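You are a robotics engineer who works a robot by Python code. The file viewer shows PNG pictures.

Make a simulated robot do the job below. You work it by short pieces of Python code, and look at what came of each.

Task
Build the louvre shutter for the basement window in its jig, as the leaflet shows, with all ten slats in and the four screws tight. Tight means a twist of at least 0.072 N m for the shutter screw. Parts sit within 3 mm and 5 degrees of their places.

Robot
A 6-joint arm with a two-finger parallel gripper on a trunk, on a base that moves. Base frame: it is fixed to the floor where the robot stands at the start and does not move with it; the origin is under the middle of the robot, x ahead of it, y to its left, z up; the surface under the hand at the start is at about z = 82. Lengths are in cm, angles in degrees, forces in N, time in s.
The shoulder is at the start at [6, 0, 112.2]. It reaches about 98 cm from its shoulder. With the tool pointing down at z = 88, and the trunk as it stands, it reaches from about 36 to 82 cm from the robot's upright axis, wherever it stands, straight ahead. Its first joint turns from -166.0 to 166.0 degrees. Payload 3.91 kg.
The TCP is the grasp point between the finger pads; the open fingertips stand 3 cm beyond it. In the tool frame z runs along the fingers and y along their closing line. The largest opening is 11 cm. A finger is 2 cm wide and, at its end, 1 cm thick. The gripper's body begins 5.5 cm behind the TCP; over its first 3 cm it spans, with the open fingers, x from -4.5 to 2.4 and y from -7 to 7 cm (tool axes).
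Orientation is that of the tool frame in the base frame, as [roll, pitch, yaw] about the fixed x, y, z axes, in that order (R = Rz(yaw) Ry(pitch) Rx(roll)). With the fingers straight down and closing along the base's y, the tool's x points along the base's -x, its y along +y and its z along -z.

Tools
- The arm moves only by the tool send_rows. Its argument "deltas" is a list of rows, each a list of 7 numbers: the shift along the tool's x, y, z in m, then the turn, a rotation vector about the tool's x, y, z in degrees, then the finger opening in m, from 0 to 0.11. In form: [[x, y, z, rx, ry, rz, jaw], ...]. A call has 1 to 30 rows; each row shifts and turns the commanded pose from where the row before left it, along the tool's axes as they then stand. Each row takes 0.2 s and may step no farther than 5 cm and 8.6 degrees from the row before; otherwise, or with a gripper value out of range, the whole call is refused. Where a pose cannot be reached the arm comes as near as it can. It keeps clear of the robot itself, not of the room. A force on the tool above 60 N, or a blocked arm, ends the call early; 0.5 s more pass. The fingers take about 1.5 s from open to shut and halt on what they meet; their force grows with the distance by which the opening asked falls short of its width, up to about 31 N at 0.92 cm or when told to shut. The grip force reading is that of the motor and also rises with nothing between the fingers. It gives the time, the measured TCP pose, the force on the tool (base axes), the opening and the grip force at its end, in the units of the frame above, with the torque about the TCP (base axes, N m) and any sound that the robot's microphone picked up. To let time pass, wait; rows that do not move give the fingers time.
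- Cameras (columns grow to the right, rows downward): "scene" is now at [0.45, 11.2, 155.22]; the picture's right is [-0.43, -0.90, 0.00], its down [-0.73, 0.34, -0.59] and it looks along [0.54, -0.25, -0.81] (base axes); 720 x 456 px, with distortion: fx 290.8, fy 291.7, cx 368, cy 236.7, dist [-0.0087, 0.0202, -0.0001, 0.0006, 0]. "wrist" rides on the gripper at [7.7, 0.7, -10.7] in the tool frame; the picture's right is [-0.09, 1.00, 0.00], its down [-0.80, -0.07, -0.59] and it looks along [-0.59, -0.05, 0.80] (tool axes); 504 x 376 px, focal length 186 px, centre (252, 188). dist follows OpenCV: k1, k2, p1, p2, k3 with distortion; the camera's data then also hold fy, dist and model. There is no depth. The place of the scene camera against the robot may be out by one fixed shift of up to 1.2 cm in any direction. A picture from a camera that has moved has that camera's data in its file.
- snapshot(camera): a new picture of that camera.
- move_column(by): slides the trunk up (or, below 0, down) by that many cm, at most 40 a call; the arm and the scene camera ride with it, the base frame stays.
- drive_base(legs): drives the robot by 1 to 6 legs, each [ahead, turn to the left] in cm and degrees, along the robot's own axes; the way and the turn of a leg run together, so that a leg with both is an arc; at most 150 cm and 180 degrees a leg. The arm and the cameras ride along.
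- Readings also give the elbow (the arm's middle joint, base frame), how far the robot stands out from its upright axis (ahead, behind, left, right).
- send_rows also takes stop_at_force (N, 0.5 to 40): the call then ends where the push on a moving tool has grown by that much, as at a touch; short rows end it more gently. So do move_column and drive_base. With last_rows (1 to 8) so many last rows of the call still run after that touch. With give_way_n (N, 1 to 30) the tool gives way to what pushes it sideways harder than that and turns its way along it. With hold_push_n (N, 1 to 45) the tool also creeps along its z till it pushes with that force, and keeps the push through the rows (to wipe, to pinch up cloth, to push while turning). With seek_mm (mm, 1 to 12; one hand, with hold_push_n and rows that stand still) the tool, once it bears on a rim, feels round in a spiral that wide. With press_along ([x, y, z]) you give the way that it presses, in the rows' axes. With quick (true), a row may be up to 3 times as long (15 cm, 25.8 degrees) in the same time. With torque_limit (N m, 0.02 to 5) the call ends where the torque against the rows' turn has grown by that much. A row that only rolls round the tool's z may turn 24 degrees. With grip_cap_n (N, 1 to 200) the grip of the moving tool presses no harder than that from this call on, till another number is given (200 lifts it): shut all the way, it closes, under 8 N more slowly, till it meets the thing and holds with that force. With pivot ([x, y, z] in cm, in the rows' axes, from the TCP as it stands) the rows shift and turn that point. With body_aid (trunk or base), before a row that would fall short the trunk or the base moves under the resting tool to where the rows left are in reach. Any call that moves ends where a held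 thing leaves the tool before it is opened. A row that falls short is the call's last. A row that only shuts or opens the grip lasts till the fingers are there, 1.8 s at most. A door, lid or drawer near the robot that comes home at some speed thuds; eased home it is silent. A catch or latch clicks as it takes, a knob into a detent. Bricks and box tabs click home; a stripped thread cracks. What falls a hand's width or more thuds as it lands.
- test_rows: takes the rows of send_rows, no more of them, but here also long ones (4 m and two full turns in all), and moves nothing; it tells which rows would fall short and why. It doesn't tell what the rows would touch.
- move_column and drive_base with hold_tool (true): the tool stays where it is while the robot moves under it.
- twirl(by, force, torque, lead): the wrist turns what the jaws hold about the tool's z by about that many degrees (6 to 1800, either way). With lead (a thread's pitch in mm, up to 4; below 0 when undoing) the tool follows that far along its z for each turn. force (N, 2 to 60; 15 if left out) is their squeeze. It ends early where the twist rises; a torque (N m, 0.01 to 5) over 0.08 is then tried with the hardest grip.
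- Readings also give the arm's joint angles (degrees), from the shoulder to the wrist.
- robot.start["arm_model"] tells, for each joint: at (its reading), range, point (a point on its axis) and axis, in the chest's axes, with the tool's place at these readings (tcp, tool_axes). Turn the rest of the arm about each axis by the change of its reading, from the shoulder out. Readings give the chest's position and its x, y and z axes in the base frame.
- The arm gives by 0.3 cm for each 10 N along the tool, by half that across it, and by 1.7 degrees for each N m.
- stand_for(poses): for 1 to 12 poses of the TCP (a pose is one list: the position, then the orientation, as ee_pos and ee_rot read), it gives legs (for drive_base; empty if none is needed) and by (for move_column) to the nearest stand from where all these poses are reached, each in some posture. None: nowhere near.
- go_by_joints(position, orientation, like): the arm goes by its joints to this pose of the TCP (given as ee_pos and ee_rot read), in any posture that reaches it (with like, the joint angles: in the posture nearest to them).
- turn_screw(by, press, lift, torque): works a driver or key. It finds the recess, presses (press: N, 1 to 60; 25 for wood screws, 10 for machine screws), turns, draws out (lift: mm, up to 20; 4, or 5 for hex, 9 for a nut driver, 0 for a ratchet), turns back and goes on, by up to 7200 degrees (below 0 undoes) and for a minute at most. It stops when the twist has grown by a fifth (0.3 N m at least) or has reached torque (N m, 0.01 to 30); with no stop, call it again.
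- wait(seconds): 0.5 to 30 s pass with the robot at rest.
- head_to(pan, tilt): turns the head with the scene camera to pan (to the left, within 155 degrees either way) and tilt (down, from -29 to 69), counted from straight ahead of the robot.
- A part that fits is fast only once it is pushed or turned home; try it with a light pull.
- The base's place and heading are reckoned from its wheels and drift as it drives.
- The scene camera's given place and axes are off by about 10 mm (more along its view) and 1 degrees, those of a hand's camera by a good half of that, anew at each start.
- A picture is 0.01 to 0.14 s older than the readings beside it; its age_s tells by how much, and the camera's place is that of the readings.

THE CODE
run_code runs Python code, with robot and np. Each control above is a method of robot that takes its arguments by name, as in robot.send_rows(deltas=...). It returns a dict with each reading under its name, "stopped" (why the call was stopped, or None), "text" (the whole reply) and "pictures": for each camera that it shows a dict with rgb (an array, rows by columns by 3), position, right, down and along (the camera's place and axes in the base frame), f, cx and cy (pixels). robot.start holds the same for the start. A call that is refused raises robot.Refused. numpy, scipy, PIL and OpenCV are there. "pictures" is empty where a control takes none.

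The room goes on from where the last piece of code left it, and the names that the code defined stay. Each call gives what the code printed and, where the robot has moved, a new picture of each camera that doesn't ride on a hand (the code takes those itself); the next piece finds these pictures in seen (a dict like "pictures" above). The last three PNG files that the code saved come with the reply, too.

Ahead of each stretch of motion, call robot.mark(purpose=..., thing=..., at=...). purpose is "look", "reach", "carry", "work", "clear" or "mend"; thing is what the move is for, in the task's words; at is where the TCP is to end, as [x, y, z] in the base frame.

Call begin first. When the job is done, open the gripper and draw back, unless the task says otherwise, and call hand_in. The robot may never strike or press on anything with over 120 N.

Request:
begin()

```text
The code runs in /workdir/runs/start0.
t: 0.0
ee_pos: [49.8, 1.9, 113.96]
ee_rot: [180.0, 0.0, 180.0]
contact_force: [-0.6, -0.1, -0.6]
wrist_torque: [-0.02, 0.02, 0.01]
finger_gap: 11.0
finger_force: 0.0
joint angles: [-2.6, 9.8, 0.0, 112.2, 0.0, 58.0, 2.6]
elbow: [16.61, 0.17, 150.87]
trunk travel left (down, up): [-54.7, 6.3]
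robot x, y, heading: [0.05, 0.03, 0.1]
stands out: [54.4, 26.0, 26.3, 26.3]
chest position: [0.03, -0.0, 112.05]
chest axes: [[1.0, 0.0, -0.0001], [0.0, 1.0, 0.0], [0.0001, 0.0, 1.0]]
head pan, tilt: [-25.2, 53.8]
at 0 s; pictures: scene
```

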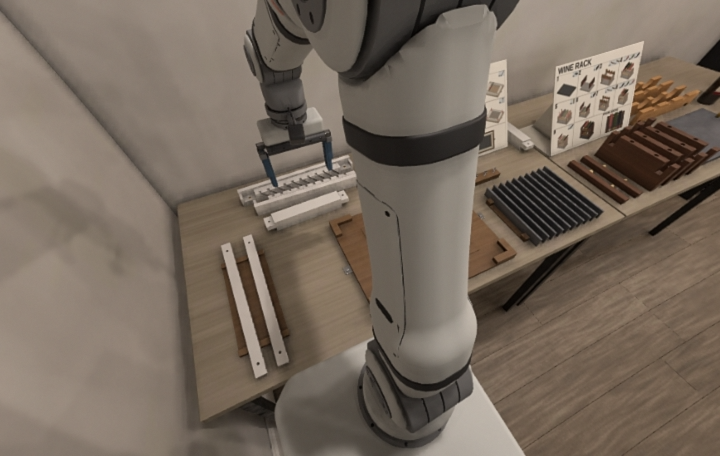

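```python
from PIL import Image
import cv2
print({k:(v if k!='pictures' else list(v)) for k,v in robot.start.items()})
def save(p,name,scale=2,crop=None):
    im=Image.fromarray(p['rgb'] if isinstance(p,dict) else p)
    if crop: im=im.crop(crop)
    im=im.resize((int(im.width*scale),int(im.height*scale)),Image.LANCZOS); im.save(name)
r=robot.snapshot(camera='wrist')
print(r['text'])
w0=r['pictures']['wrist']
print({k:v for k,v in w0.items() if k!='rgb'})
s0=robot.start['pictures']['scene']
print({k:v for k,v in s0.items() if k!='rgb'})
save(w0,'w0.png',3); save(s0,'s0.png',2.5)
```

```text
{'stopped': None, 'text': 't: 0.0\nee_pos: [49.8, 1.9, 113.96]\nee_rot: [180.0, 0.0, 180.0]\ncontact_force: [-0.6, -0.1, -0.6]\nwrist_torque: [-0.02, 0.02, 0.01]\nfinger_gap: 11.0\nfinger_force: 0.0\njoint angles: [-2.6, 9.8, 0.0, 112.2, 0.0, 58.0, 2.6]\nelbow: [16.61, 0.17, 150.87]\ntrunk travel left (down, up): [-54.7, 6.3]\nrobot x, y, heading: [0.05, 0.03, 0.1]\nstands out: [54.4, 26.0, 26.3, 26.3]\nchest position: [0.03, -0.0, 112.05]\nchest axes: [[1.0, 0.0, -0.0001], [0.0, 1.0, 0.0], [0.0001, 0.0, 1.0]]\nhead pan, tilt: [-25.2, 53.8]', 't': 0.0, 'ee_pos': [49.8, 1.9, 113.96], 'ee_rot': [180.0, 0.0, 180.0], 'contact_force': [-0.6, -0.1, -0.6], 'wrist_torque': [-0.02, 0.02, 0.01], 'finger_gap': 11.0, 'finger_force': 0.0, 'joint angles': [-2.6, 9.8, 0.0, 112.2, 0.0, 58.0, 2.6], 'elbow': [16.61, 0.17, 150.87], 'trunk travel left (down, up)': [-54.7, 6.3], 'robot x, y, heading': [0.05, 0.03, 0.1], 'stands out': [54.4, 26.0, 26.3, 26.3], 'chest position': [0.03, -0.0, 112.05], 'chest axes': [[1.0, 0.0, -0.0001], [0.0, 1.0, 0.0], [0.0001, 0.0, 1.0]], 'head pan, tilt': [-25.2, 53.8], 'pictures': ['scene', 'wrist'], 'arm_model': {'at': [-2.56, 9.81, 0.0, 112.21, 0.0, 57.98, 2.55], 'range':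 [[-164.0, 164.0], [-84.0, 118.0], [0.0, 0.0], [2.0, 147.0], [-164.0, 164.0], [-115.0, 115.0], [-172.0, 172.0]], 'point': [[5.99, 0.0, -15.98], [5.99, 0.0, 0.02], [8.03, 0.09, 11.84], [16.51, 0.47, 38.79], [28.54, 1.0, 35.72], [49.86, 1.96, 22.38], [49.86, 1.96, 15.38]], 'axis': [[0.0001, 0.0, -1.0], [-0.0446, 0.999, 0.0], [0.0, 0.0, 0.0], [-0.0446, 0.999, 0.0], [0.847, 0.0379, -0.5302], [-0.0447, 0.999, 0.0], [0.0001, 0.0, -1.0]], 'slides': [False, False, False, False, False, False, False], 'tcp': [49.86, 1.96, 1.88], 'tool_axes': [[-1.0, -0.0001, -0.0001], [-0.0001, 1.0, 0.0], [0.0001, 0.0, -1.0]]}}
taken
{'position': array([ 42.16,   2.62, 124.85]), 'right': array([0.0871, 0.9962, 0.0014]), 'down': array([ 0.8004, -0.0708,  0.5953]), 'along': array([ 0.5931, -0.0507, -0.8035]), 'f': 186.5, 'cx': 252.0, 'cy': 188.0, 'age_s': 0.032}
{'position': array([  0.45,  11.2 , 155.22]), 'right': array([-4.256e-01, -9.049e-01,  1.000e-04]), 'down': array([-0.7298,  0.3432, -0.5912]), 'along': array([ 0.535 , -0.2517, -0.8065]), 'f': 290.8, 'cx': 368.0, 'cy': 236.7, 'fy': 291.7, 'dist': array([-0.0087,  0.0202, -0.0001,  0.0006,  0.    ]), 'model': 'radial', 'age_s': 0.039}
at 0 s; pictures: w0.png, s0.png
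```

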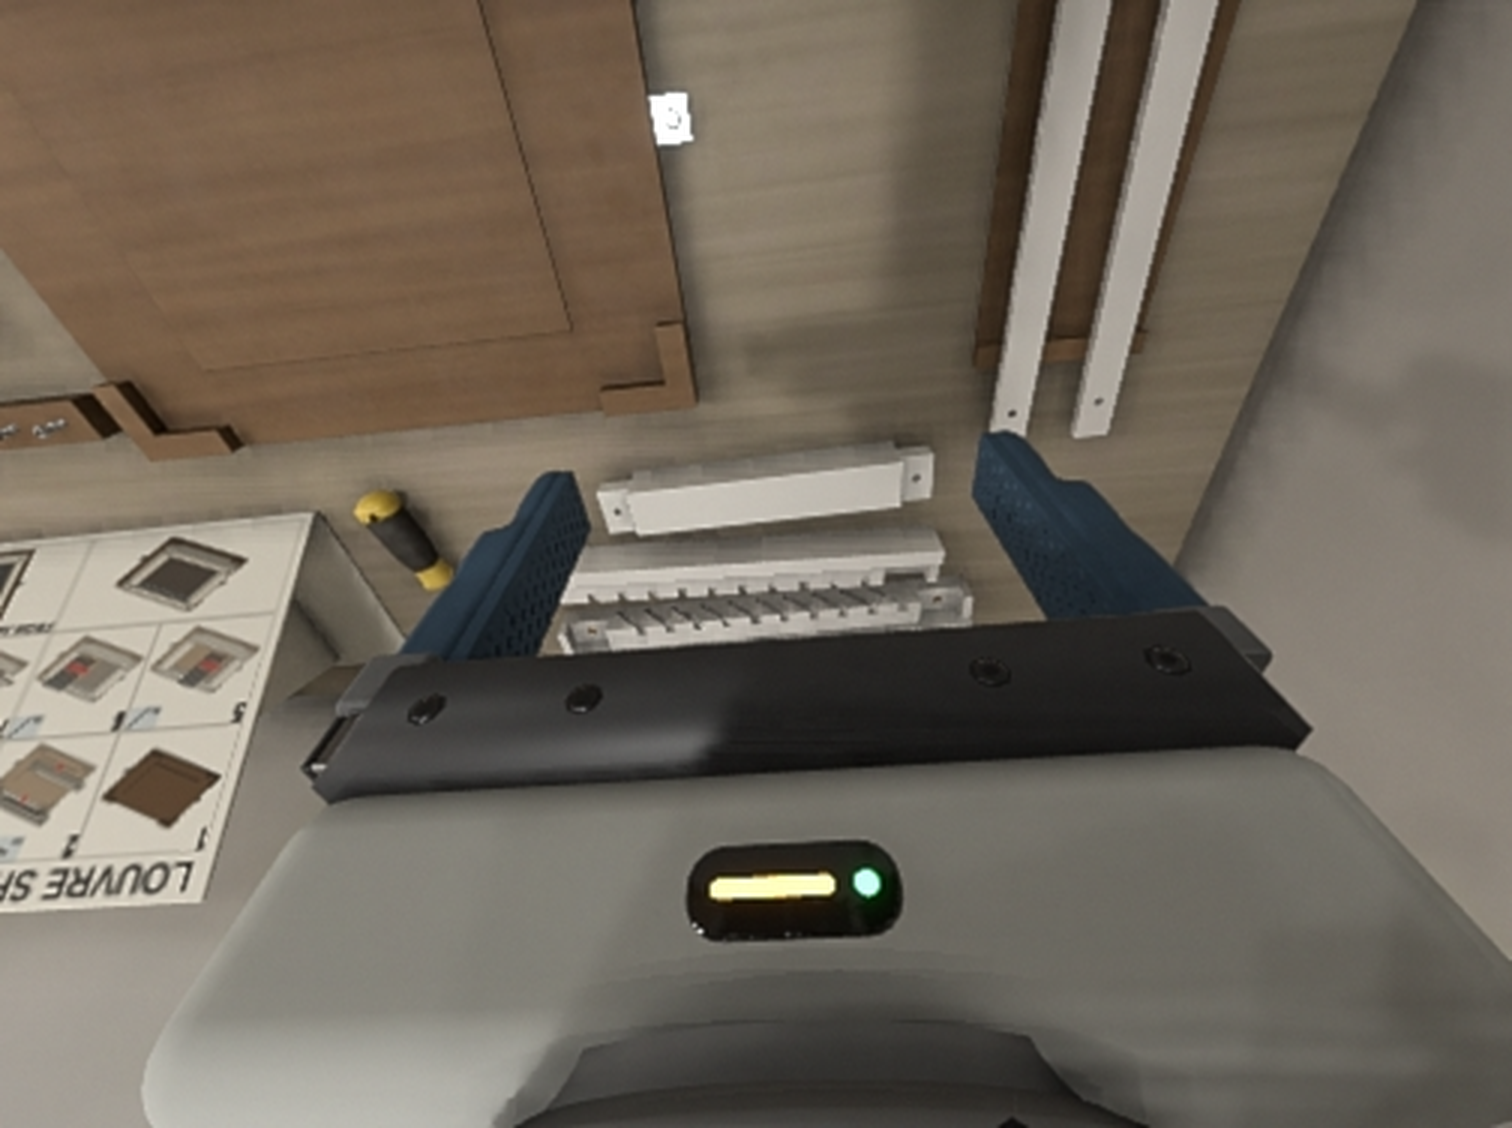

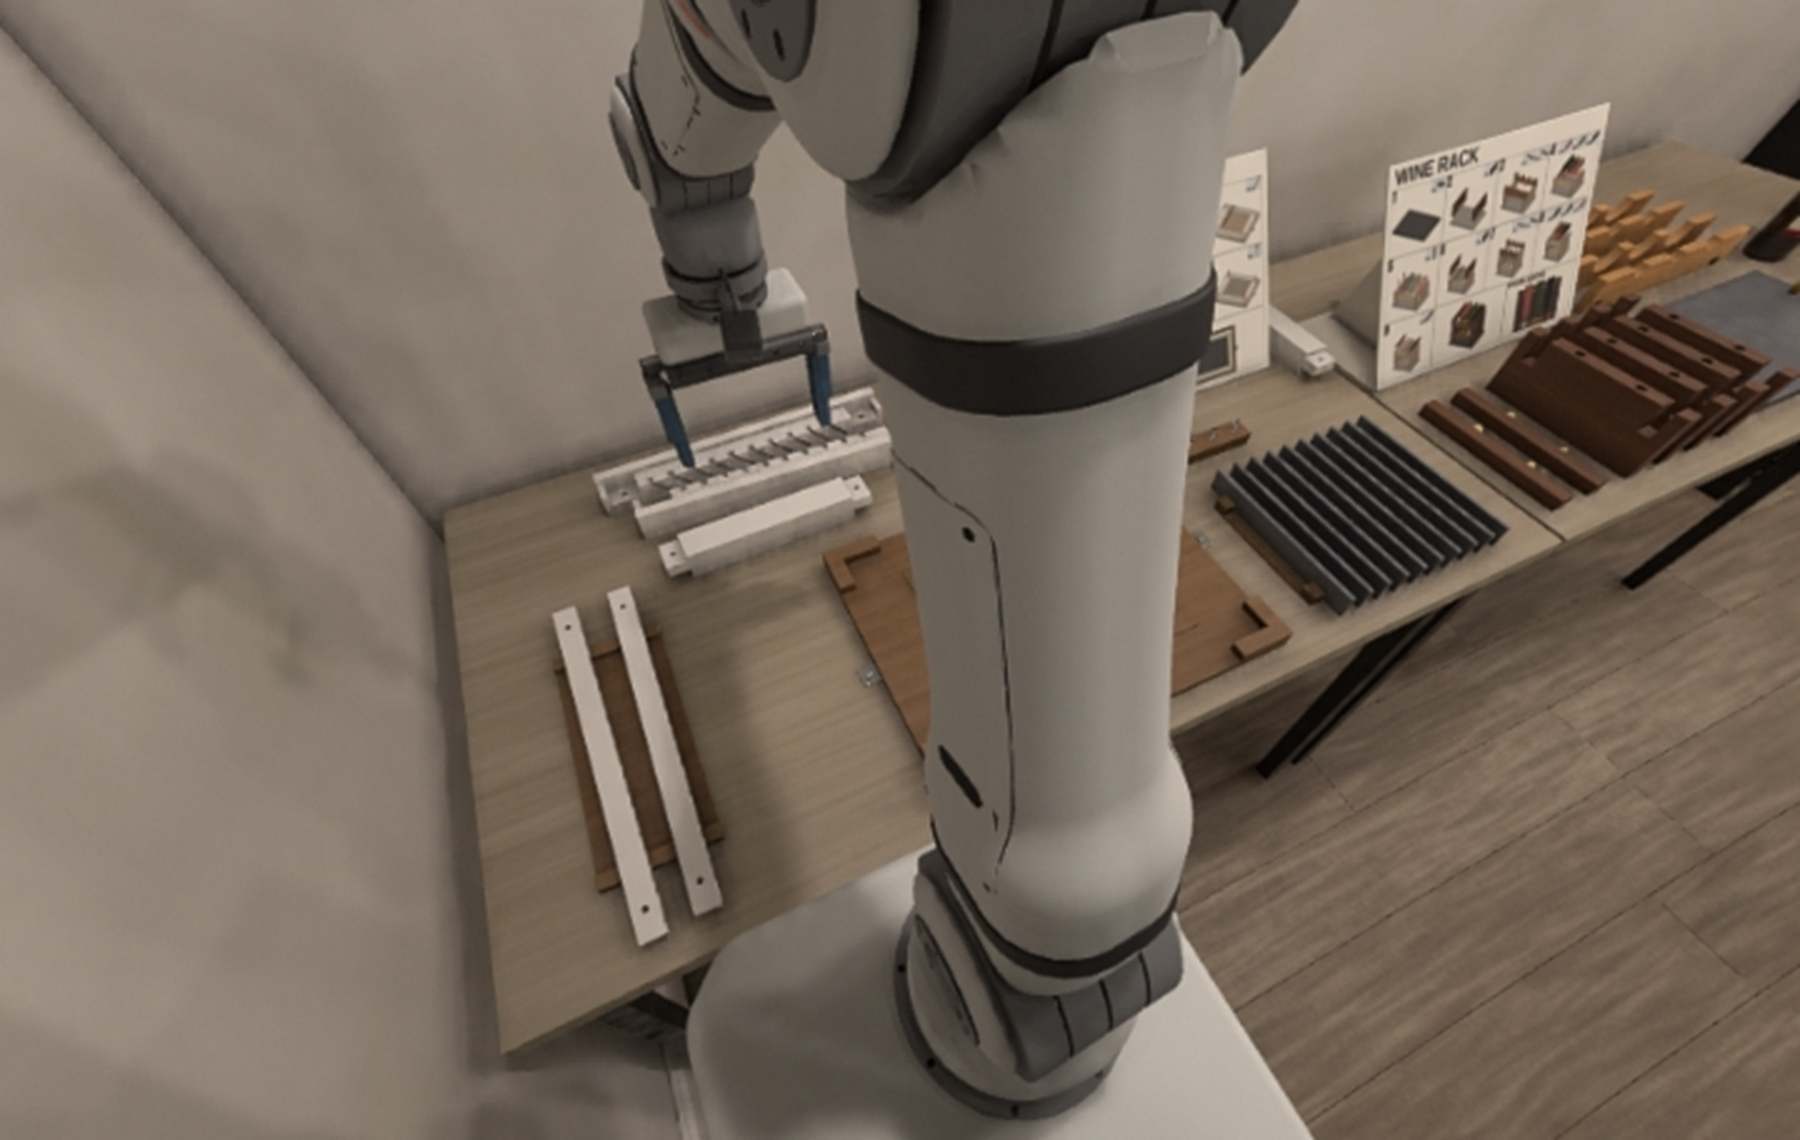

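```python
from scipy.spatial.transform import Rotation as Rot
def ray(p,u,v):
    f=p['f']; fy=p.get('fy',f)
    if 'dist' in p:
        K=np.array([[f,0,p['cx']],[0,fy,p['cy']],[0,0,1.]])
        x,y=cv2.undistortPoints(np.array([[[u,v]]],float),K,np.array(p['dist'],float))[0,0]
    else: x=(u-p['cx'])/f; y=(v-p['cy'])/fy
    d=np.array(p['along'])+x*np.array(p['right'])+y*np.array(p['down'])
    return np.array(p['position'],float),d/np.linalg.norm(d)
def onz(p,u,v,z):
    o,d=ray(p,u,v); return o+d*(z-o[2])/d[2]
def proj(p,P):
    P=np.atleast_2d(np.array(P,float))-np.array(p['position'])
    c=np.stack([P@p['right'],P@p['down'],P@p['along']],1)
    x=c[:,0]/c[:,2]; y=c[:,1]/c[:,2]
    if 'dist' in p:
        k1,k2,p1,p2,k3=p['dist']; r2=x*x+y*y; g=1+k1*r2+k2*r2**2+k3*r2**3
        x,y=x*g+2*p1*x*y+p2*(r2+2*x*x), y*g+p1*(r2+2*y*y)+2*p2*x*y
    return np.stack([p['cx']+p['f']*x,p['cy']+p.get('fy',p['f'])*y],1)
def tri(obs):
    A=np.zeros((3,3));b=np.zeros(3)
    for p,u,v in obs:
        o,d=ray(p,u,v);M=np.eye(3)-np.outer(d,d);A+=M;b+=M@o
    X=np.linalg.solve(A,b)
    return X,[np.round(proj(p,X)[0]-[u,v],1) for p,u,v in obs]
np.set_printoptions(precision=2,suppress=True,linewidth=150)
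for n,(u,v) in dict(tableFL=(443,512),tableNL=(503,1052),tableNR=(1563,540),jigFL=(824,560),jigNR=(1290,640),slat1=(1340,612),slat2=(1505,530),slat3=(1363,420),slat4=(1215,480),leafR=(1268,366),wineL=(1378,388),rail2=(1320,375)).items():
    print(n,onz(s0,u/2.5,v/2.5,82))
for n,(u,v) in dict(jigFL=(695,405),jigFR=(150,458),leafL=(315,514),leaf=(0,543),drv=(378,505),drv2=(435,575)).items():
    print(n,onz(w0,u/3,v/3,82))
print(tri([(s0,623/2.5,606/2.5),(w0,1012/3,413/3)]))
print(tri([(s0,568/2.5,627/2.5),(w0,1098/3,401/3)]))
print(tri([(s0,673/2.5,553/2.5),(w0,916/3,478/3)]))
print(tri([(s0,857/2.5,492/2.5),(w0,617/3,511/3)]))
def ortho(p,x0,x1,y0,y1,z,s=10):
    # top view: up = +x, left = +y
    xs=np.arange(x1,x0,-1/s); ys=np.arange(y1,y0,-1/s)
    X,Y=np.meshgrid(xs,ys,indexing='ij')
    uv=proj(p,np.stack([X.ravel(),Y.ravel(),np.full(X.size,z)],1)).astype(np.float32)
    return cv2.remap(p['rgb'],uv[:,0].reshape(X.shape),uv[:,1].reshape(X.shape),cv2.INTER_CUBIC)
def grid(im,x0,x1,y0,y1,s,step=10):
    im=im.copy()
    for x in np.arange(np.ceil(x0/step)*step,x1,step):
        r=int(round((x1-x)*s)); cv2.line(im,(0,r),(14,r),(255,255,0),1); cv2.putText(im,'%g'%x,(16,r+4),0,0.45,(255,255,0),1)
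        for y in np.arange(np.ceil(y0/step)*step,y1,step):
            c=int(round((y1-y)*s)); cv2.drawMarker(im,(c,r),(0,255,255),0,5,1)
    for y in np.arange(np.ceil(y0/step)*step,y1,step):
        c=int(round((y1-y)*s)); cv2.line(im,(c,0),(c,14),(255,255,0),1); cv2.putText(im,'%g'%y,(c-10,28),0,0.45,(255,255,0),1)
    return im
def otop(p,name,x0,x1,y0,y1,z,s=10,step=10):
    Image.fromarray(grid(ortho(p,x0,x1,y0,y1,z,s),x0,x1,y0,y1,s,step)).save(name)
otop(s0,'a.png',15,105,-100,50,82,10)
otop(w0,'b.png',15,105,-100,50,82,10)
```

```text
tableFL [88.72 41.31 82.  ]
tableNL [20.3  41.14 82.  ]
tableNR [ 20.8 -91.3  82. ]
jigFL [58.88 -2.6  82.  ]
jigNR [ 23.84 -48.5   82.  ]
slat1 [ 24.38 -56.85  82.  ]
slat2 [ 25.18 -86.12  82.  ]
slat3 [ 49.57 -85.71  82.  ]
slat4 [ 48.95 -57.49  82.  ]
leafR [ 65.9  -81.69  82.  ]
wineL [ 54.2  -93.42  82.  ]
rail2 [ 60.55 -87.59  82.  ]
jigFL [57.85 -3.51 82.  ]
jigFR [ 58.37 -49.5   82.  ]
leafL [ 64.78 -38.82  82.  ]
leaf [ 65.22 -69.55  82.  ]
drv [ 64.39 -32.77  82.  ]
drv2 [ 72.37 -31.1   82.  ]
(array([60.61, 21.56, 83.52]), [array([2.6, 1.1]), array([2.8, 2.1])])
(array([60.41, 28.11, 83.28]), [array([2.8, 1.4]), array([2.9, 2.4])])
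(array([64.45, 14.04, 85.5 ]), [array([2.3, 0.8]), array([2.6, 1.7])])
(array([64.04, -9.95, 86.69]), [array([ 0.8, -0.6]), array([ 1.4, -0.5])])
at 0 s; pictures: a.png, b.png
```

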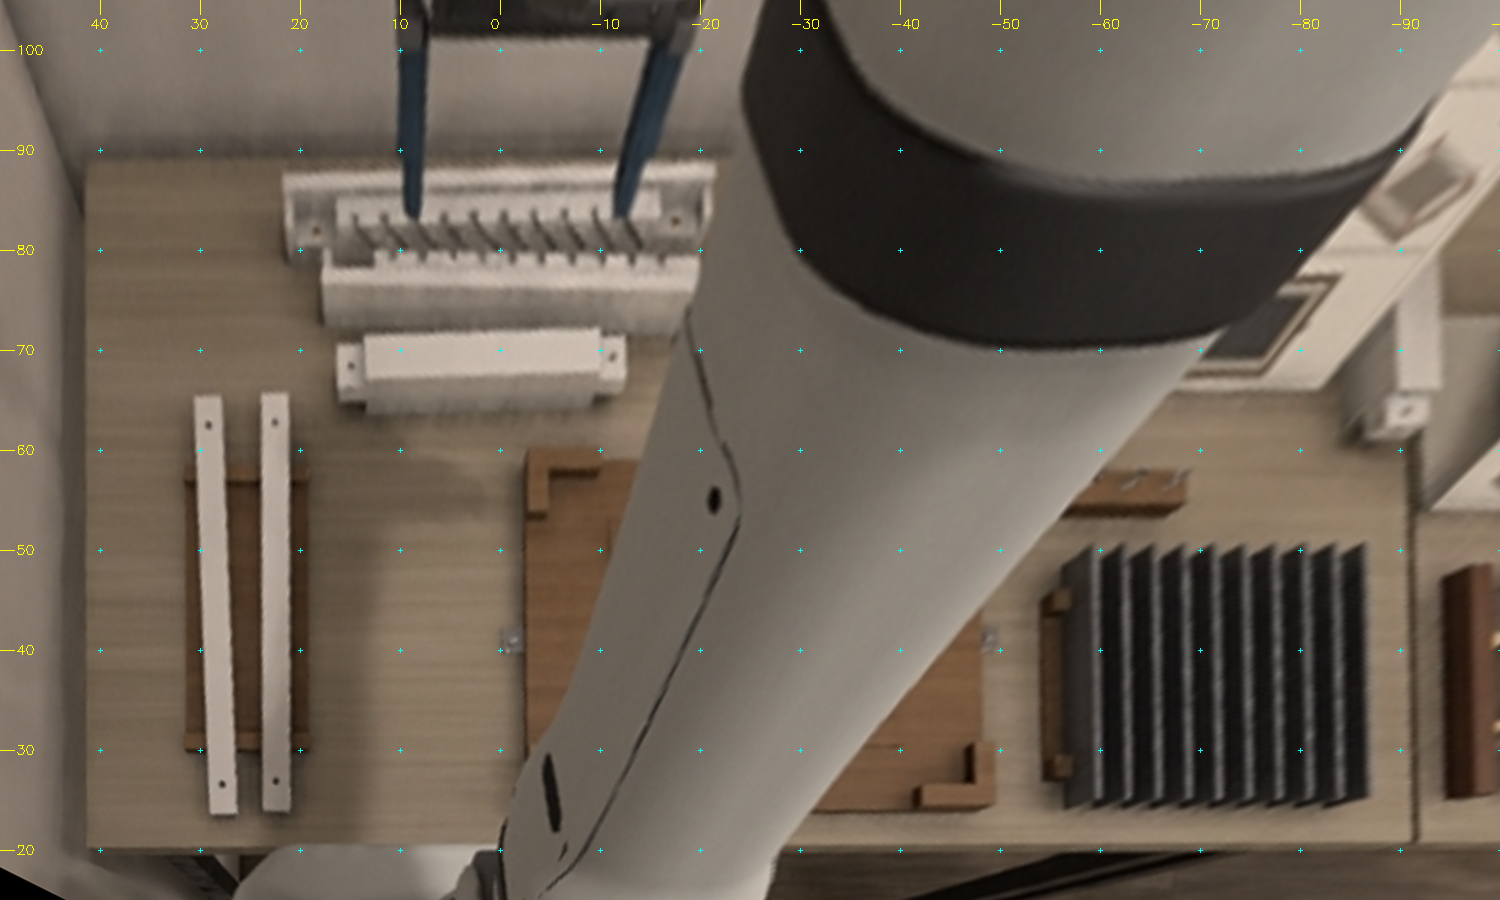

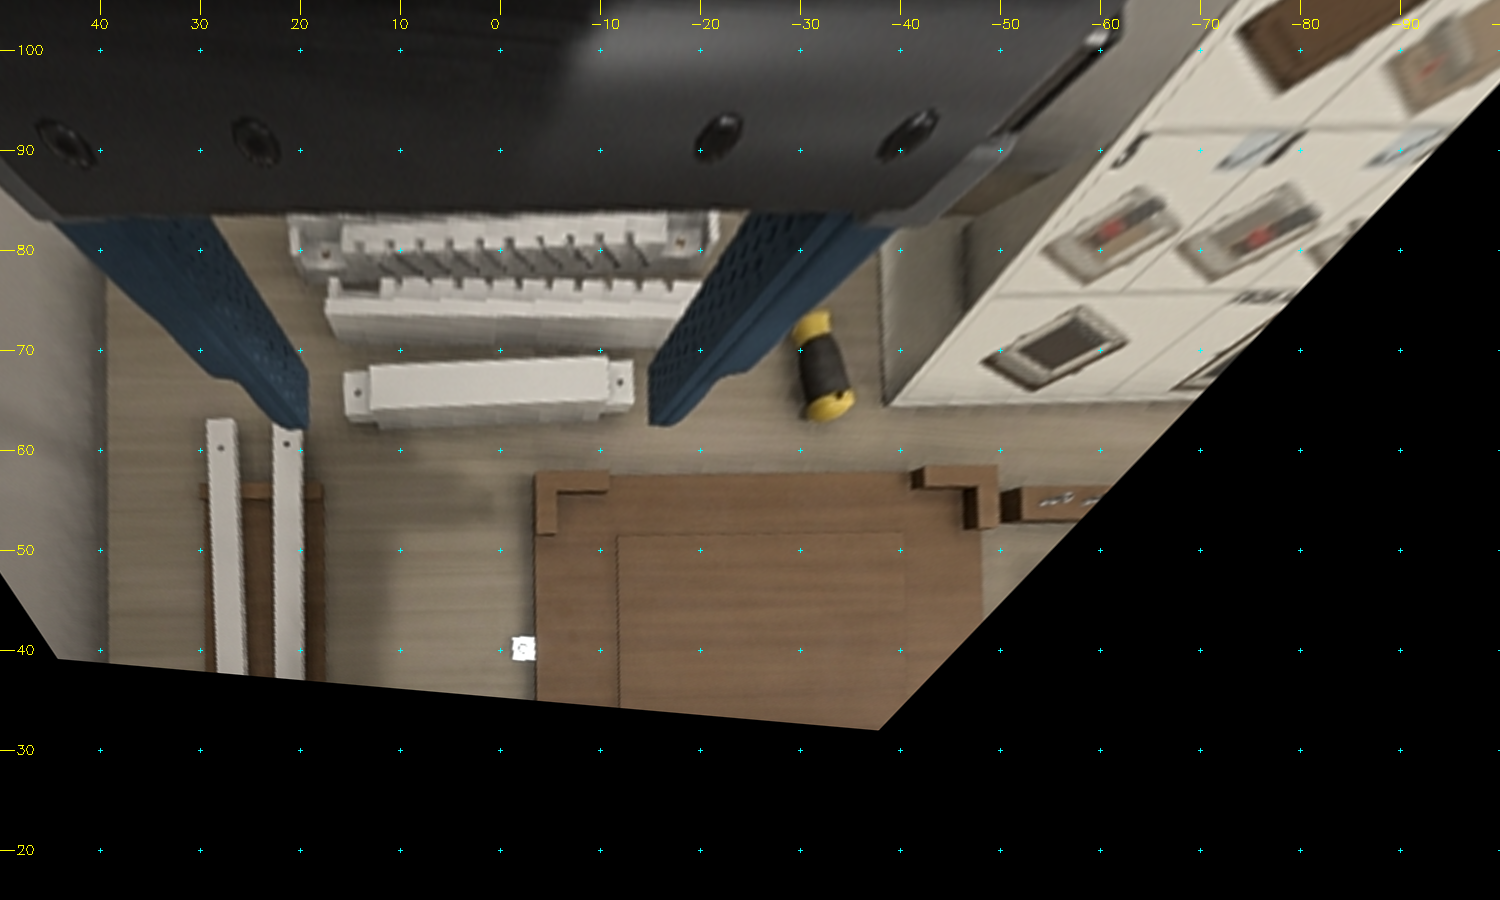

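```python
def ony(p,u,v,y):
    o,d=ray(p,u,v); return o+d*(y-o[1])/d[1]
print(ony(w0,200/3,902/3,-38.8), ony(s0,1266/2.5,150/2.5,-81.7))
def Rm(rpy): return Rot.from_euler('xyz',rpy,degrees=True).as_matrix()
def rpy(R): return Rot.from_matrix(R).as_euler('xyz',degrees=True)
R0=Rm([180,0,180])
camR=R0.T@np.stack([w0['right'],w0['down'],w0['along']],1); camT=R0.T@(w0['position']-np.array(robot.start['ee_pos']))
print(camR,camT)
S={'r':robot.start}
def pose(): return np.array(S['r']['ee_pos'],float),Rm(S['r']['ee_rot'])
def Rz(a): return Rot.from_euler('z',a,degrees=True).as_matrix()
def Ry(a): return Rot.from_euler('y',a,degrees=True).as_matrix()
def Rx(a): return Rot.from_euler('x',a,degrees=True).as_matrix()
def fakecam(p,R):
    M=R@camR
    return dict(position=p+R@camT,right=M[:,0],down=M[:,1],along=M[:,2],f=186.5,cx=252.,cy=188.)
def mkrows(way,p=None,R=None,jaw=None,step=4.0,astep=7.5):
    # way: list of (pos, R or None, jaw(cm) or None[, step])
    if p is None: p,R=pose()
    if jaw is None: jaw=S.get('jaw',11.0)
    rows=[]
    for w in way:
        p1=p if w[0] is None else np.array(w[0],float); R1=R if w[1] is None else w[1]; j1=jaw if w[2] is None else w[2]
        st=w[3] if len(w)>3 else step
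        rv=Rot.from_matrix(R.T@R1).as_rotvec(); ang=np.degrees(np.linalg.norm(rv))
        n=max(1,int(np.ceil(np.linalg.norm(p1-p)/st-1e-6)),int(np.ceil(ang/astep-1e-6)))
        dp=(p1-p)/n; dR=Rot.from_rotvec(rv/n).as_matrix()
        for i in range(n):
            rows.append([*map(float,R.T@dp/100),*map(float,np.degrees(rv/n)),float(j1/100)])
            R=R@dR
        p=p1;R=R1;jaw=j1
    return rows
for pit in (40,50,60):
    R=Rz(-8)@Ry(-pit)@R0
    p=np.array([54,-59,108.])
    c=fakecam(p,R); print(pit,c['position'],R[:,2],proj(c,[[64.8,-38.8,82],[65,-82,82],[72,-38.8,115],[72,-82,115]]).ravel())
```

```text
[ 80.01 -38.8  107.83] [ 81.4  -81.7  108.23]
[[-0.09 -0.8  -0.59]
 [ 1.   -0.07 -0.05]
 [-0.   -0.6   0.8 ]] [  7.64   0.72 -10.89]
40 [ 41.37 -56.5  111.43] [ 0.64 -0.09 -0.77] [398.44   6.65 133.08  74.48 428.34 249.97 147.95 259.85]
50 [ 40.98 -56.44 109.15] [ 0.76 -0.11 -0.64] [424.16 -46.35 114.16  39.84 417.18 229.47 152.34 237.84]
60 [ 40.98 -56.44 106.83] [ 0.86 -0.12 -0.5 ] [ 466.46 -122.18   86.43   -3.82  409.48  210.05  154.39  217.16]
at 0 s; pictures: none, as the robot has not moved
```

```python
PICS={'w0':w0,'s0':s0}
def show(r,keys=('t','ee_pos','ee_rot','contact_force','wrist_torque','finger_gap','finger_force','joint angles','stopped')):
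    print(' | '.join(f"{k}: {r.get(k)}" for k in keys))
    known=('t:','ee_pos','ee_rot','contact_force','wrist_torque','finger_gap','finger_force','joint angles','elbow','trunk travel','robot x','stands out','chest','head pan')
    ex=[l for l in r['text'].split('\n') if not l.startswith(known)]
    if ex: print('   >>',' / '.join(ex))
def send(rows,quiet=False,**kw):
    for i in range(0,len(rows),30):
        r=robot.send_rows(deltas=rows[i:i+30],**kw); S['r']=r; S['jaw']=rows[i:i+30][-1][6]*100
        if r['stopped']: break
    if not quiet or r['stopped']: show(r)
    return r
def go(way,step=4.0,astep=7.5,quiet=False,**kw):
    return send(mkrows(way,step=step,astep=astep),quiet=quiet,**kw)
def snap(name,cam='wrist'):
    p=robot.snapshot(camera=cam)['pictures'][cam]; p['tcp']=pose(); PICS[name]=p; return p
RA=Ry(-42)@R0
pA=np.array([59,-60,108.])
c=fakecam(pA,RA); print(c['position'],proj(c,[[64.8,-38.8,82],[65,-82,82],[80,-38.8,108],[80,-82,108]]).ravel())
way=[([52,-25,112],Ry(-15)@R0,None),(pA,RA,None)]
print(robot.test_rows(deltas=mkrows(way))['text'])
robot.mark(purpose='look',thing='leaflet',at=list(pA))
go(way[:1]); snap('w1')
go(way[1:]); snap('w2')
save(PICS['w1'],'a.png',3)
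save(np.rot90(PICS['w2']['rgb'],2).copy(),'b.png',4,crop=(0,130,504,376))
```

```text
[ 46.04 -59.28 110.98] [412.33 -22.54  82.81  19.8  379.36 201.13 141.93 216.61]
every row is in reach
t: 1.9 | ee_pos: [51.94, -25.11, 112.24] | ee_rot: [179.9, 15.0, -179.9] | contact_force: [-1.5, 0.0, 0.0] | wrist_torque: [0.02, 0.0, -0.01] | finger_gap: 11.0 | finger_force: 0.0 | joint angles: [31.8, 16.4, 0.0, 107.4, 11.5, 44.1, -39.3] | stopped: None
   >> joints allow a turn about the tool's z of: [210.0, -130.0]
t: 4.2 | ee_pos: [58.96, -59.75, 107.78] | ee_rot: [-180.0, 41.9, -180.0] | contact_force: [0.0, 0.5, -1.0] | wrist_torque: [0.02, 0.01, 0.01] | finger_gap: 11.0 | finger_force: 0.1 | joint angles: [56.7, 56.0, 0.0, 52.8, 43.5, 54.2, -77.9] | stopped: None
   >> joints allow a turn about the tool's z of: [250.0, -90.0]
at 4 s; pictures: scene, a.png
```

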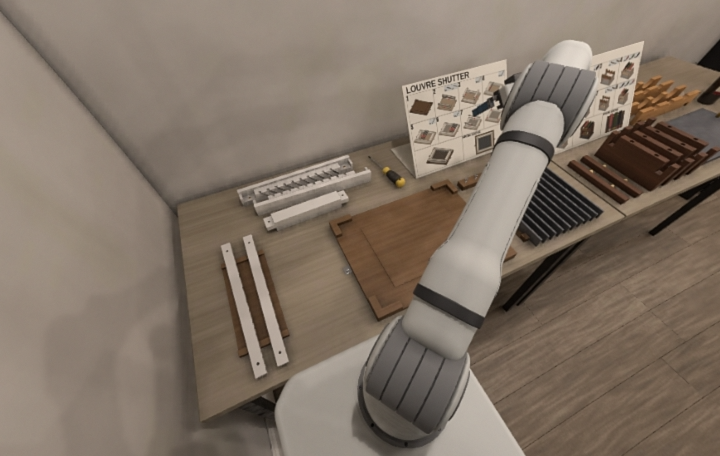

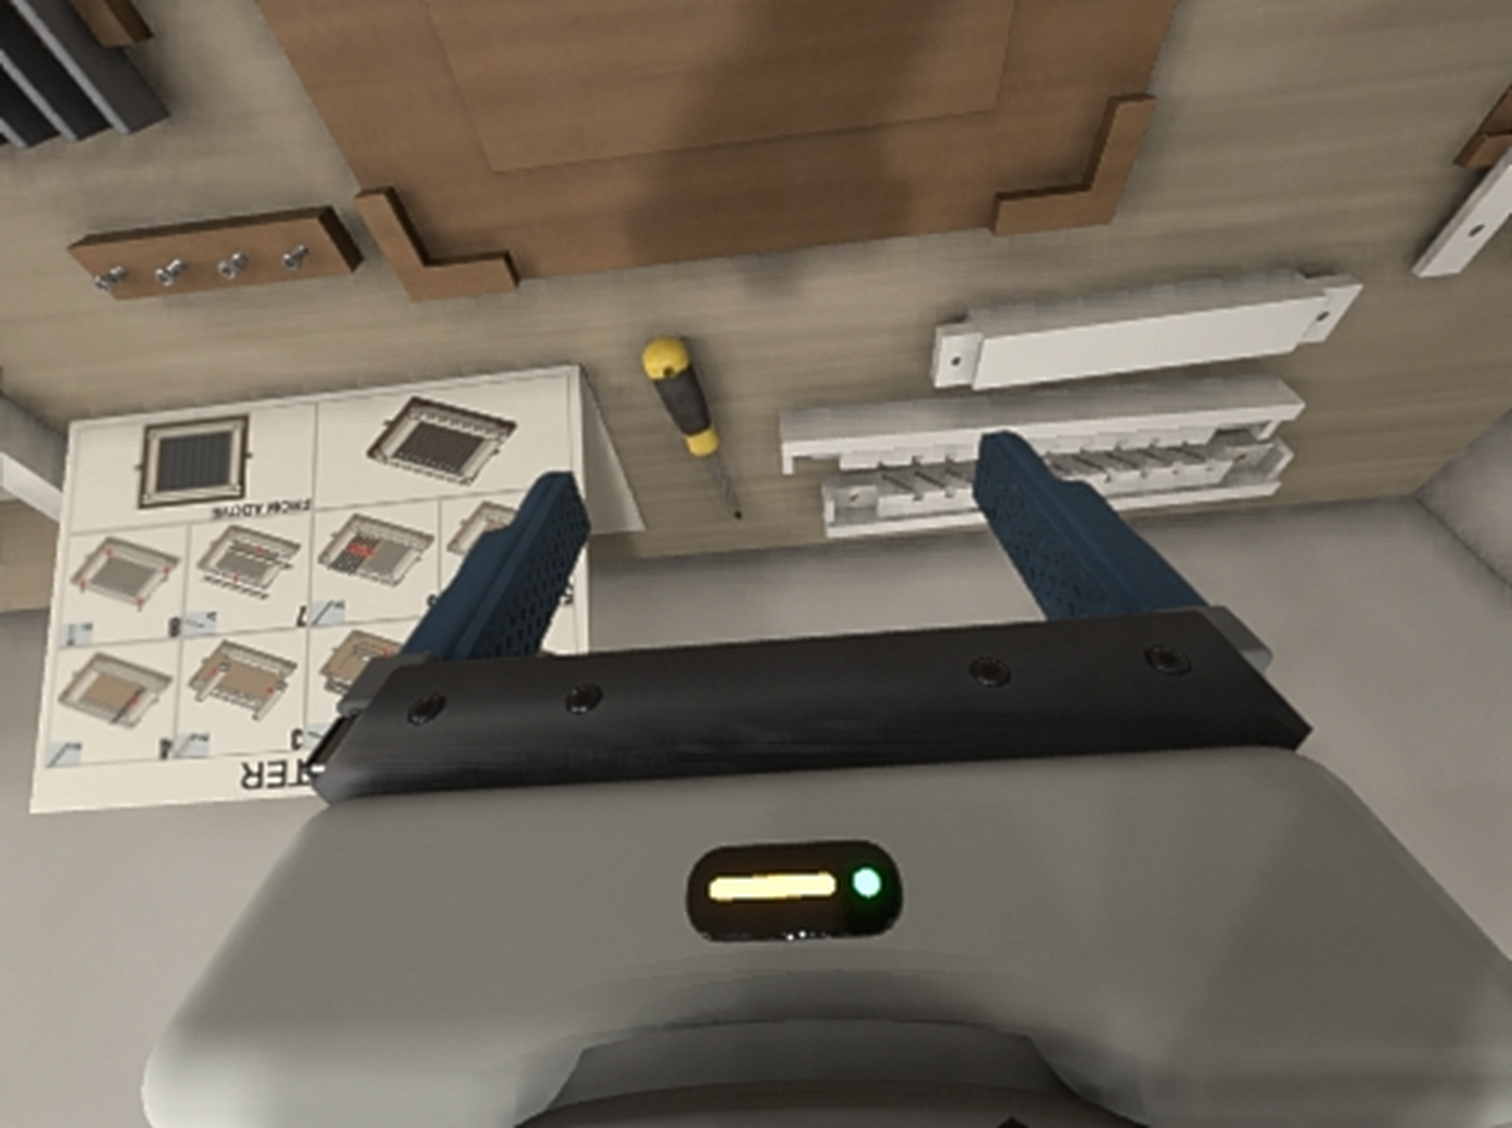

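```python
PICS['s1']=seen['scene']
def rect(p,O,ex,ey,w,h,s):
    us=np.arange(0,w,1/s); vs=np.arange(0,h,1/s)
    U,V=np.meshgrid(us,vs)
    P=np.array(O)+U.ravel()[:,None]*np.array(ex)+V.ravel()[:,None]*np.array(ey)
    uv=proj(p,P).astype(np.float32)
    return cv2.remap(p['rgb'],uv[:,0].reshape(U.shape),uv[:,1].reshape(U.shape),cv2.INTER_LANCZOS4)
LO=[80.5,-37.5,108.8]; Lx=[0,-1,0]; Ly=[-0.5,0,-0.866]
Image.fromarray(rect(PICS['w2'],LO,Lx,Ly,46,32,34)).save('leaf1.png')
save(PICS['w2'],'w2.png',3)
```

```text
at 4 s; pictures: leaf1.png, w2.png
```

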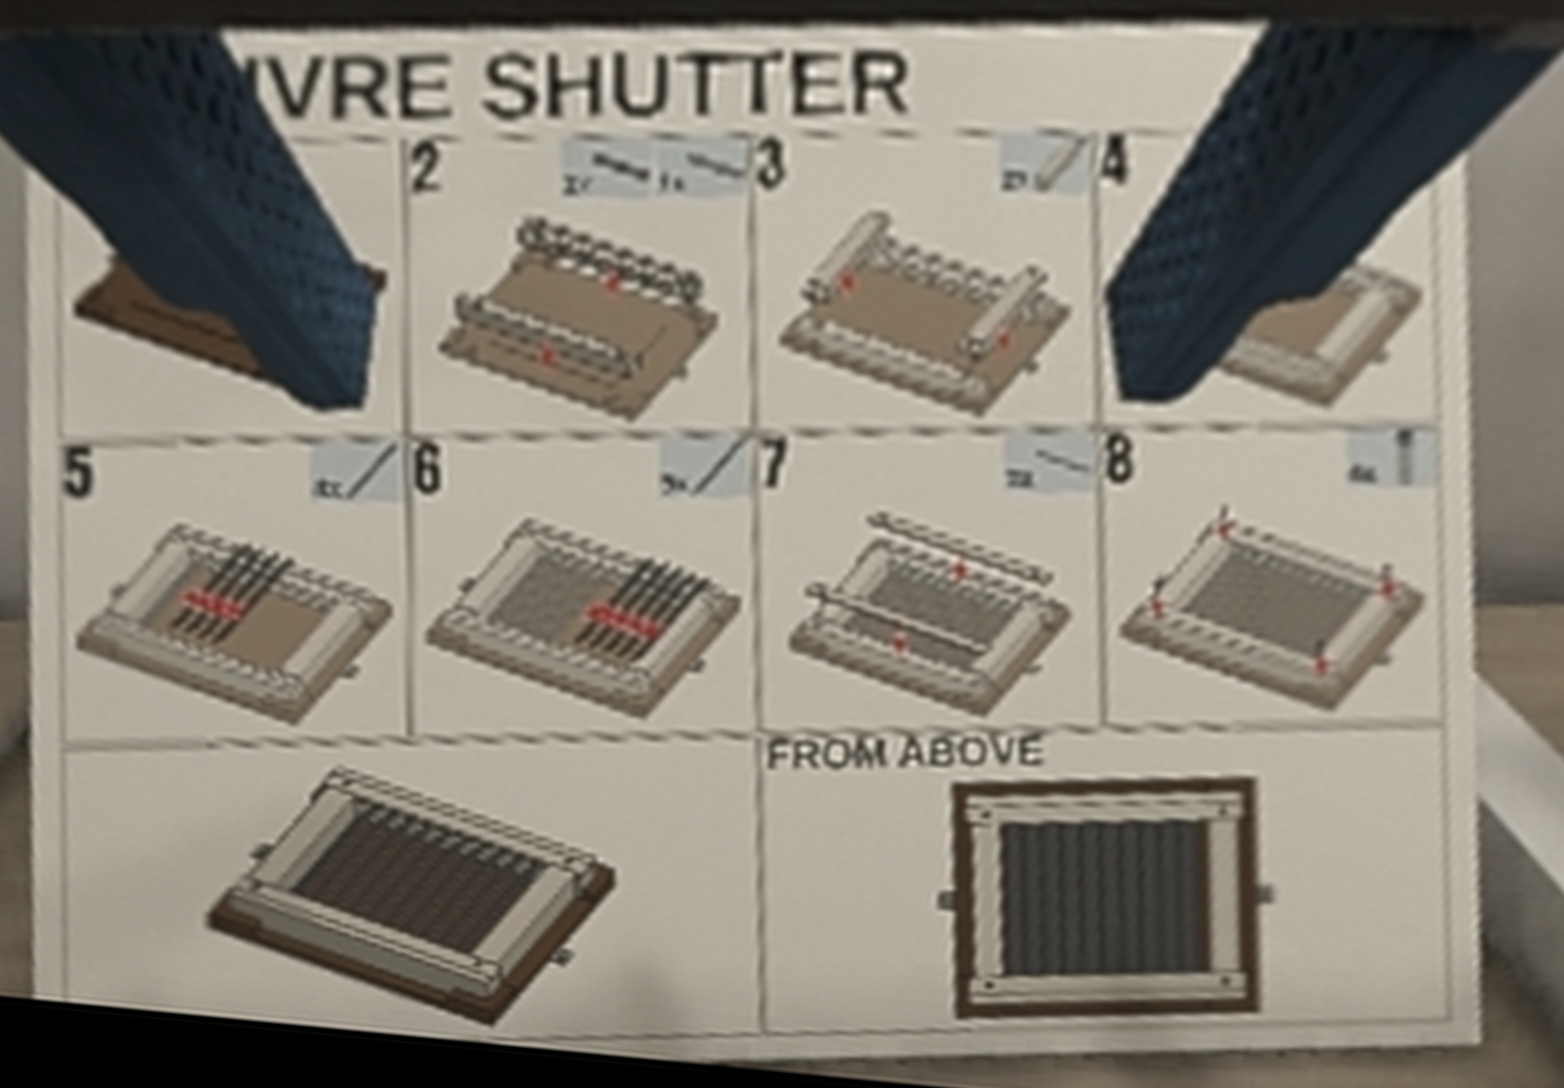

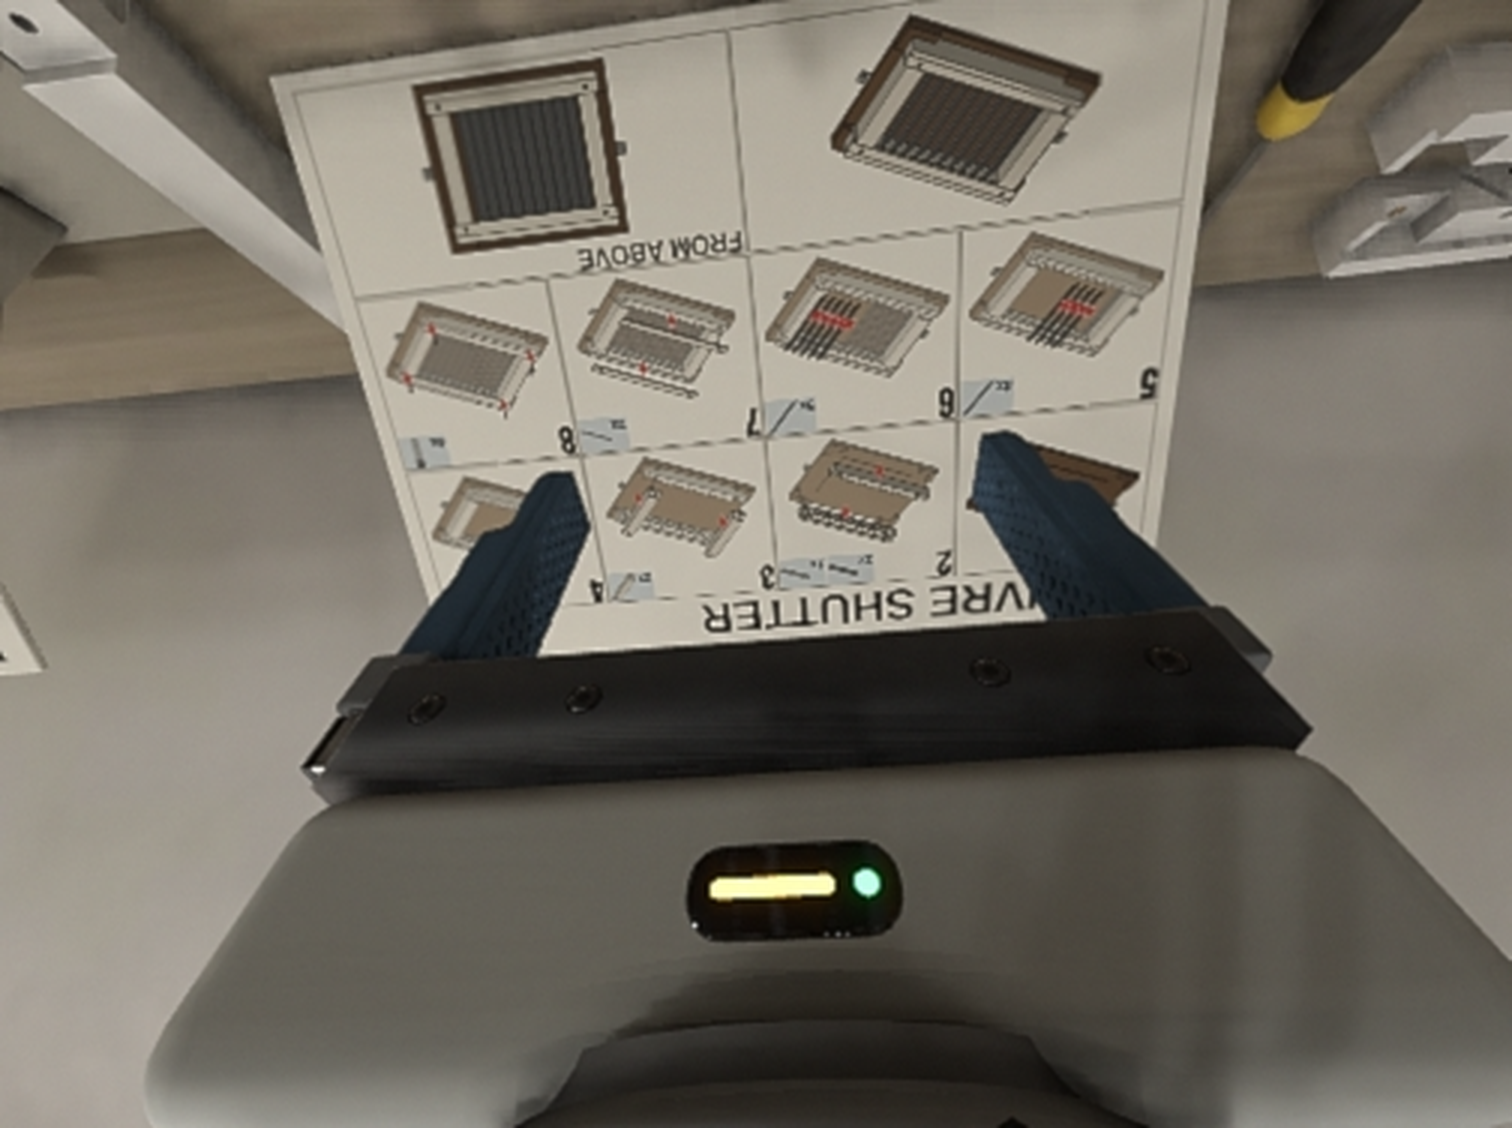

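```python
def avgsnap(name,n=6,cam='wrist'):
    ps=[robot.snapshot(camera=cam)['pictures'][cam] for i in range(n)]
    p=dict(ps[-1]); p['rgb']=np.clip(np.mean([q['rgb'].astype(float) for q in ps],0)+0.5,0,255).astype(np.uint8); p['tcp']=pose(); PICS[name]=p; return p
avgsnap('w2'); avgsnap('s1',cam='scene')
O=np.array(LO)+np.array(Lx)*4+np.array(Ly)*21.5
im=rect(PICS['w2'],O,Lx,Ly,36,9.5,48)
im=np.clip((im/255.)**0.7*300,0,255).astype(np.uint8)
Image.fromarray(im).save('z1.png')
save(PICS['w1'],'z2.png',8,crop=(250,80,460,190))
save(PICS['s1'],'z3.png',9,crop=(225,140,415,240))
```

```text
at 4 s; pictures: z1.png, z2.png, z3.png
```

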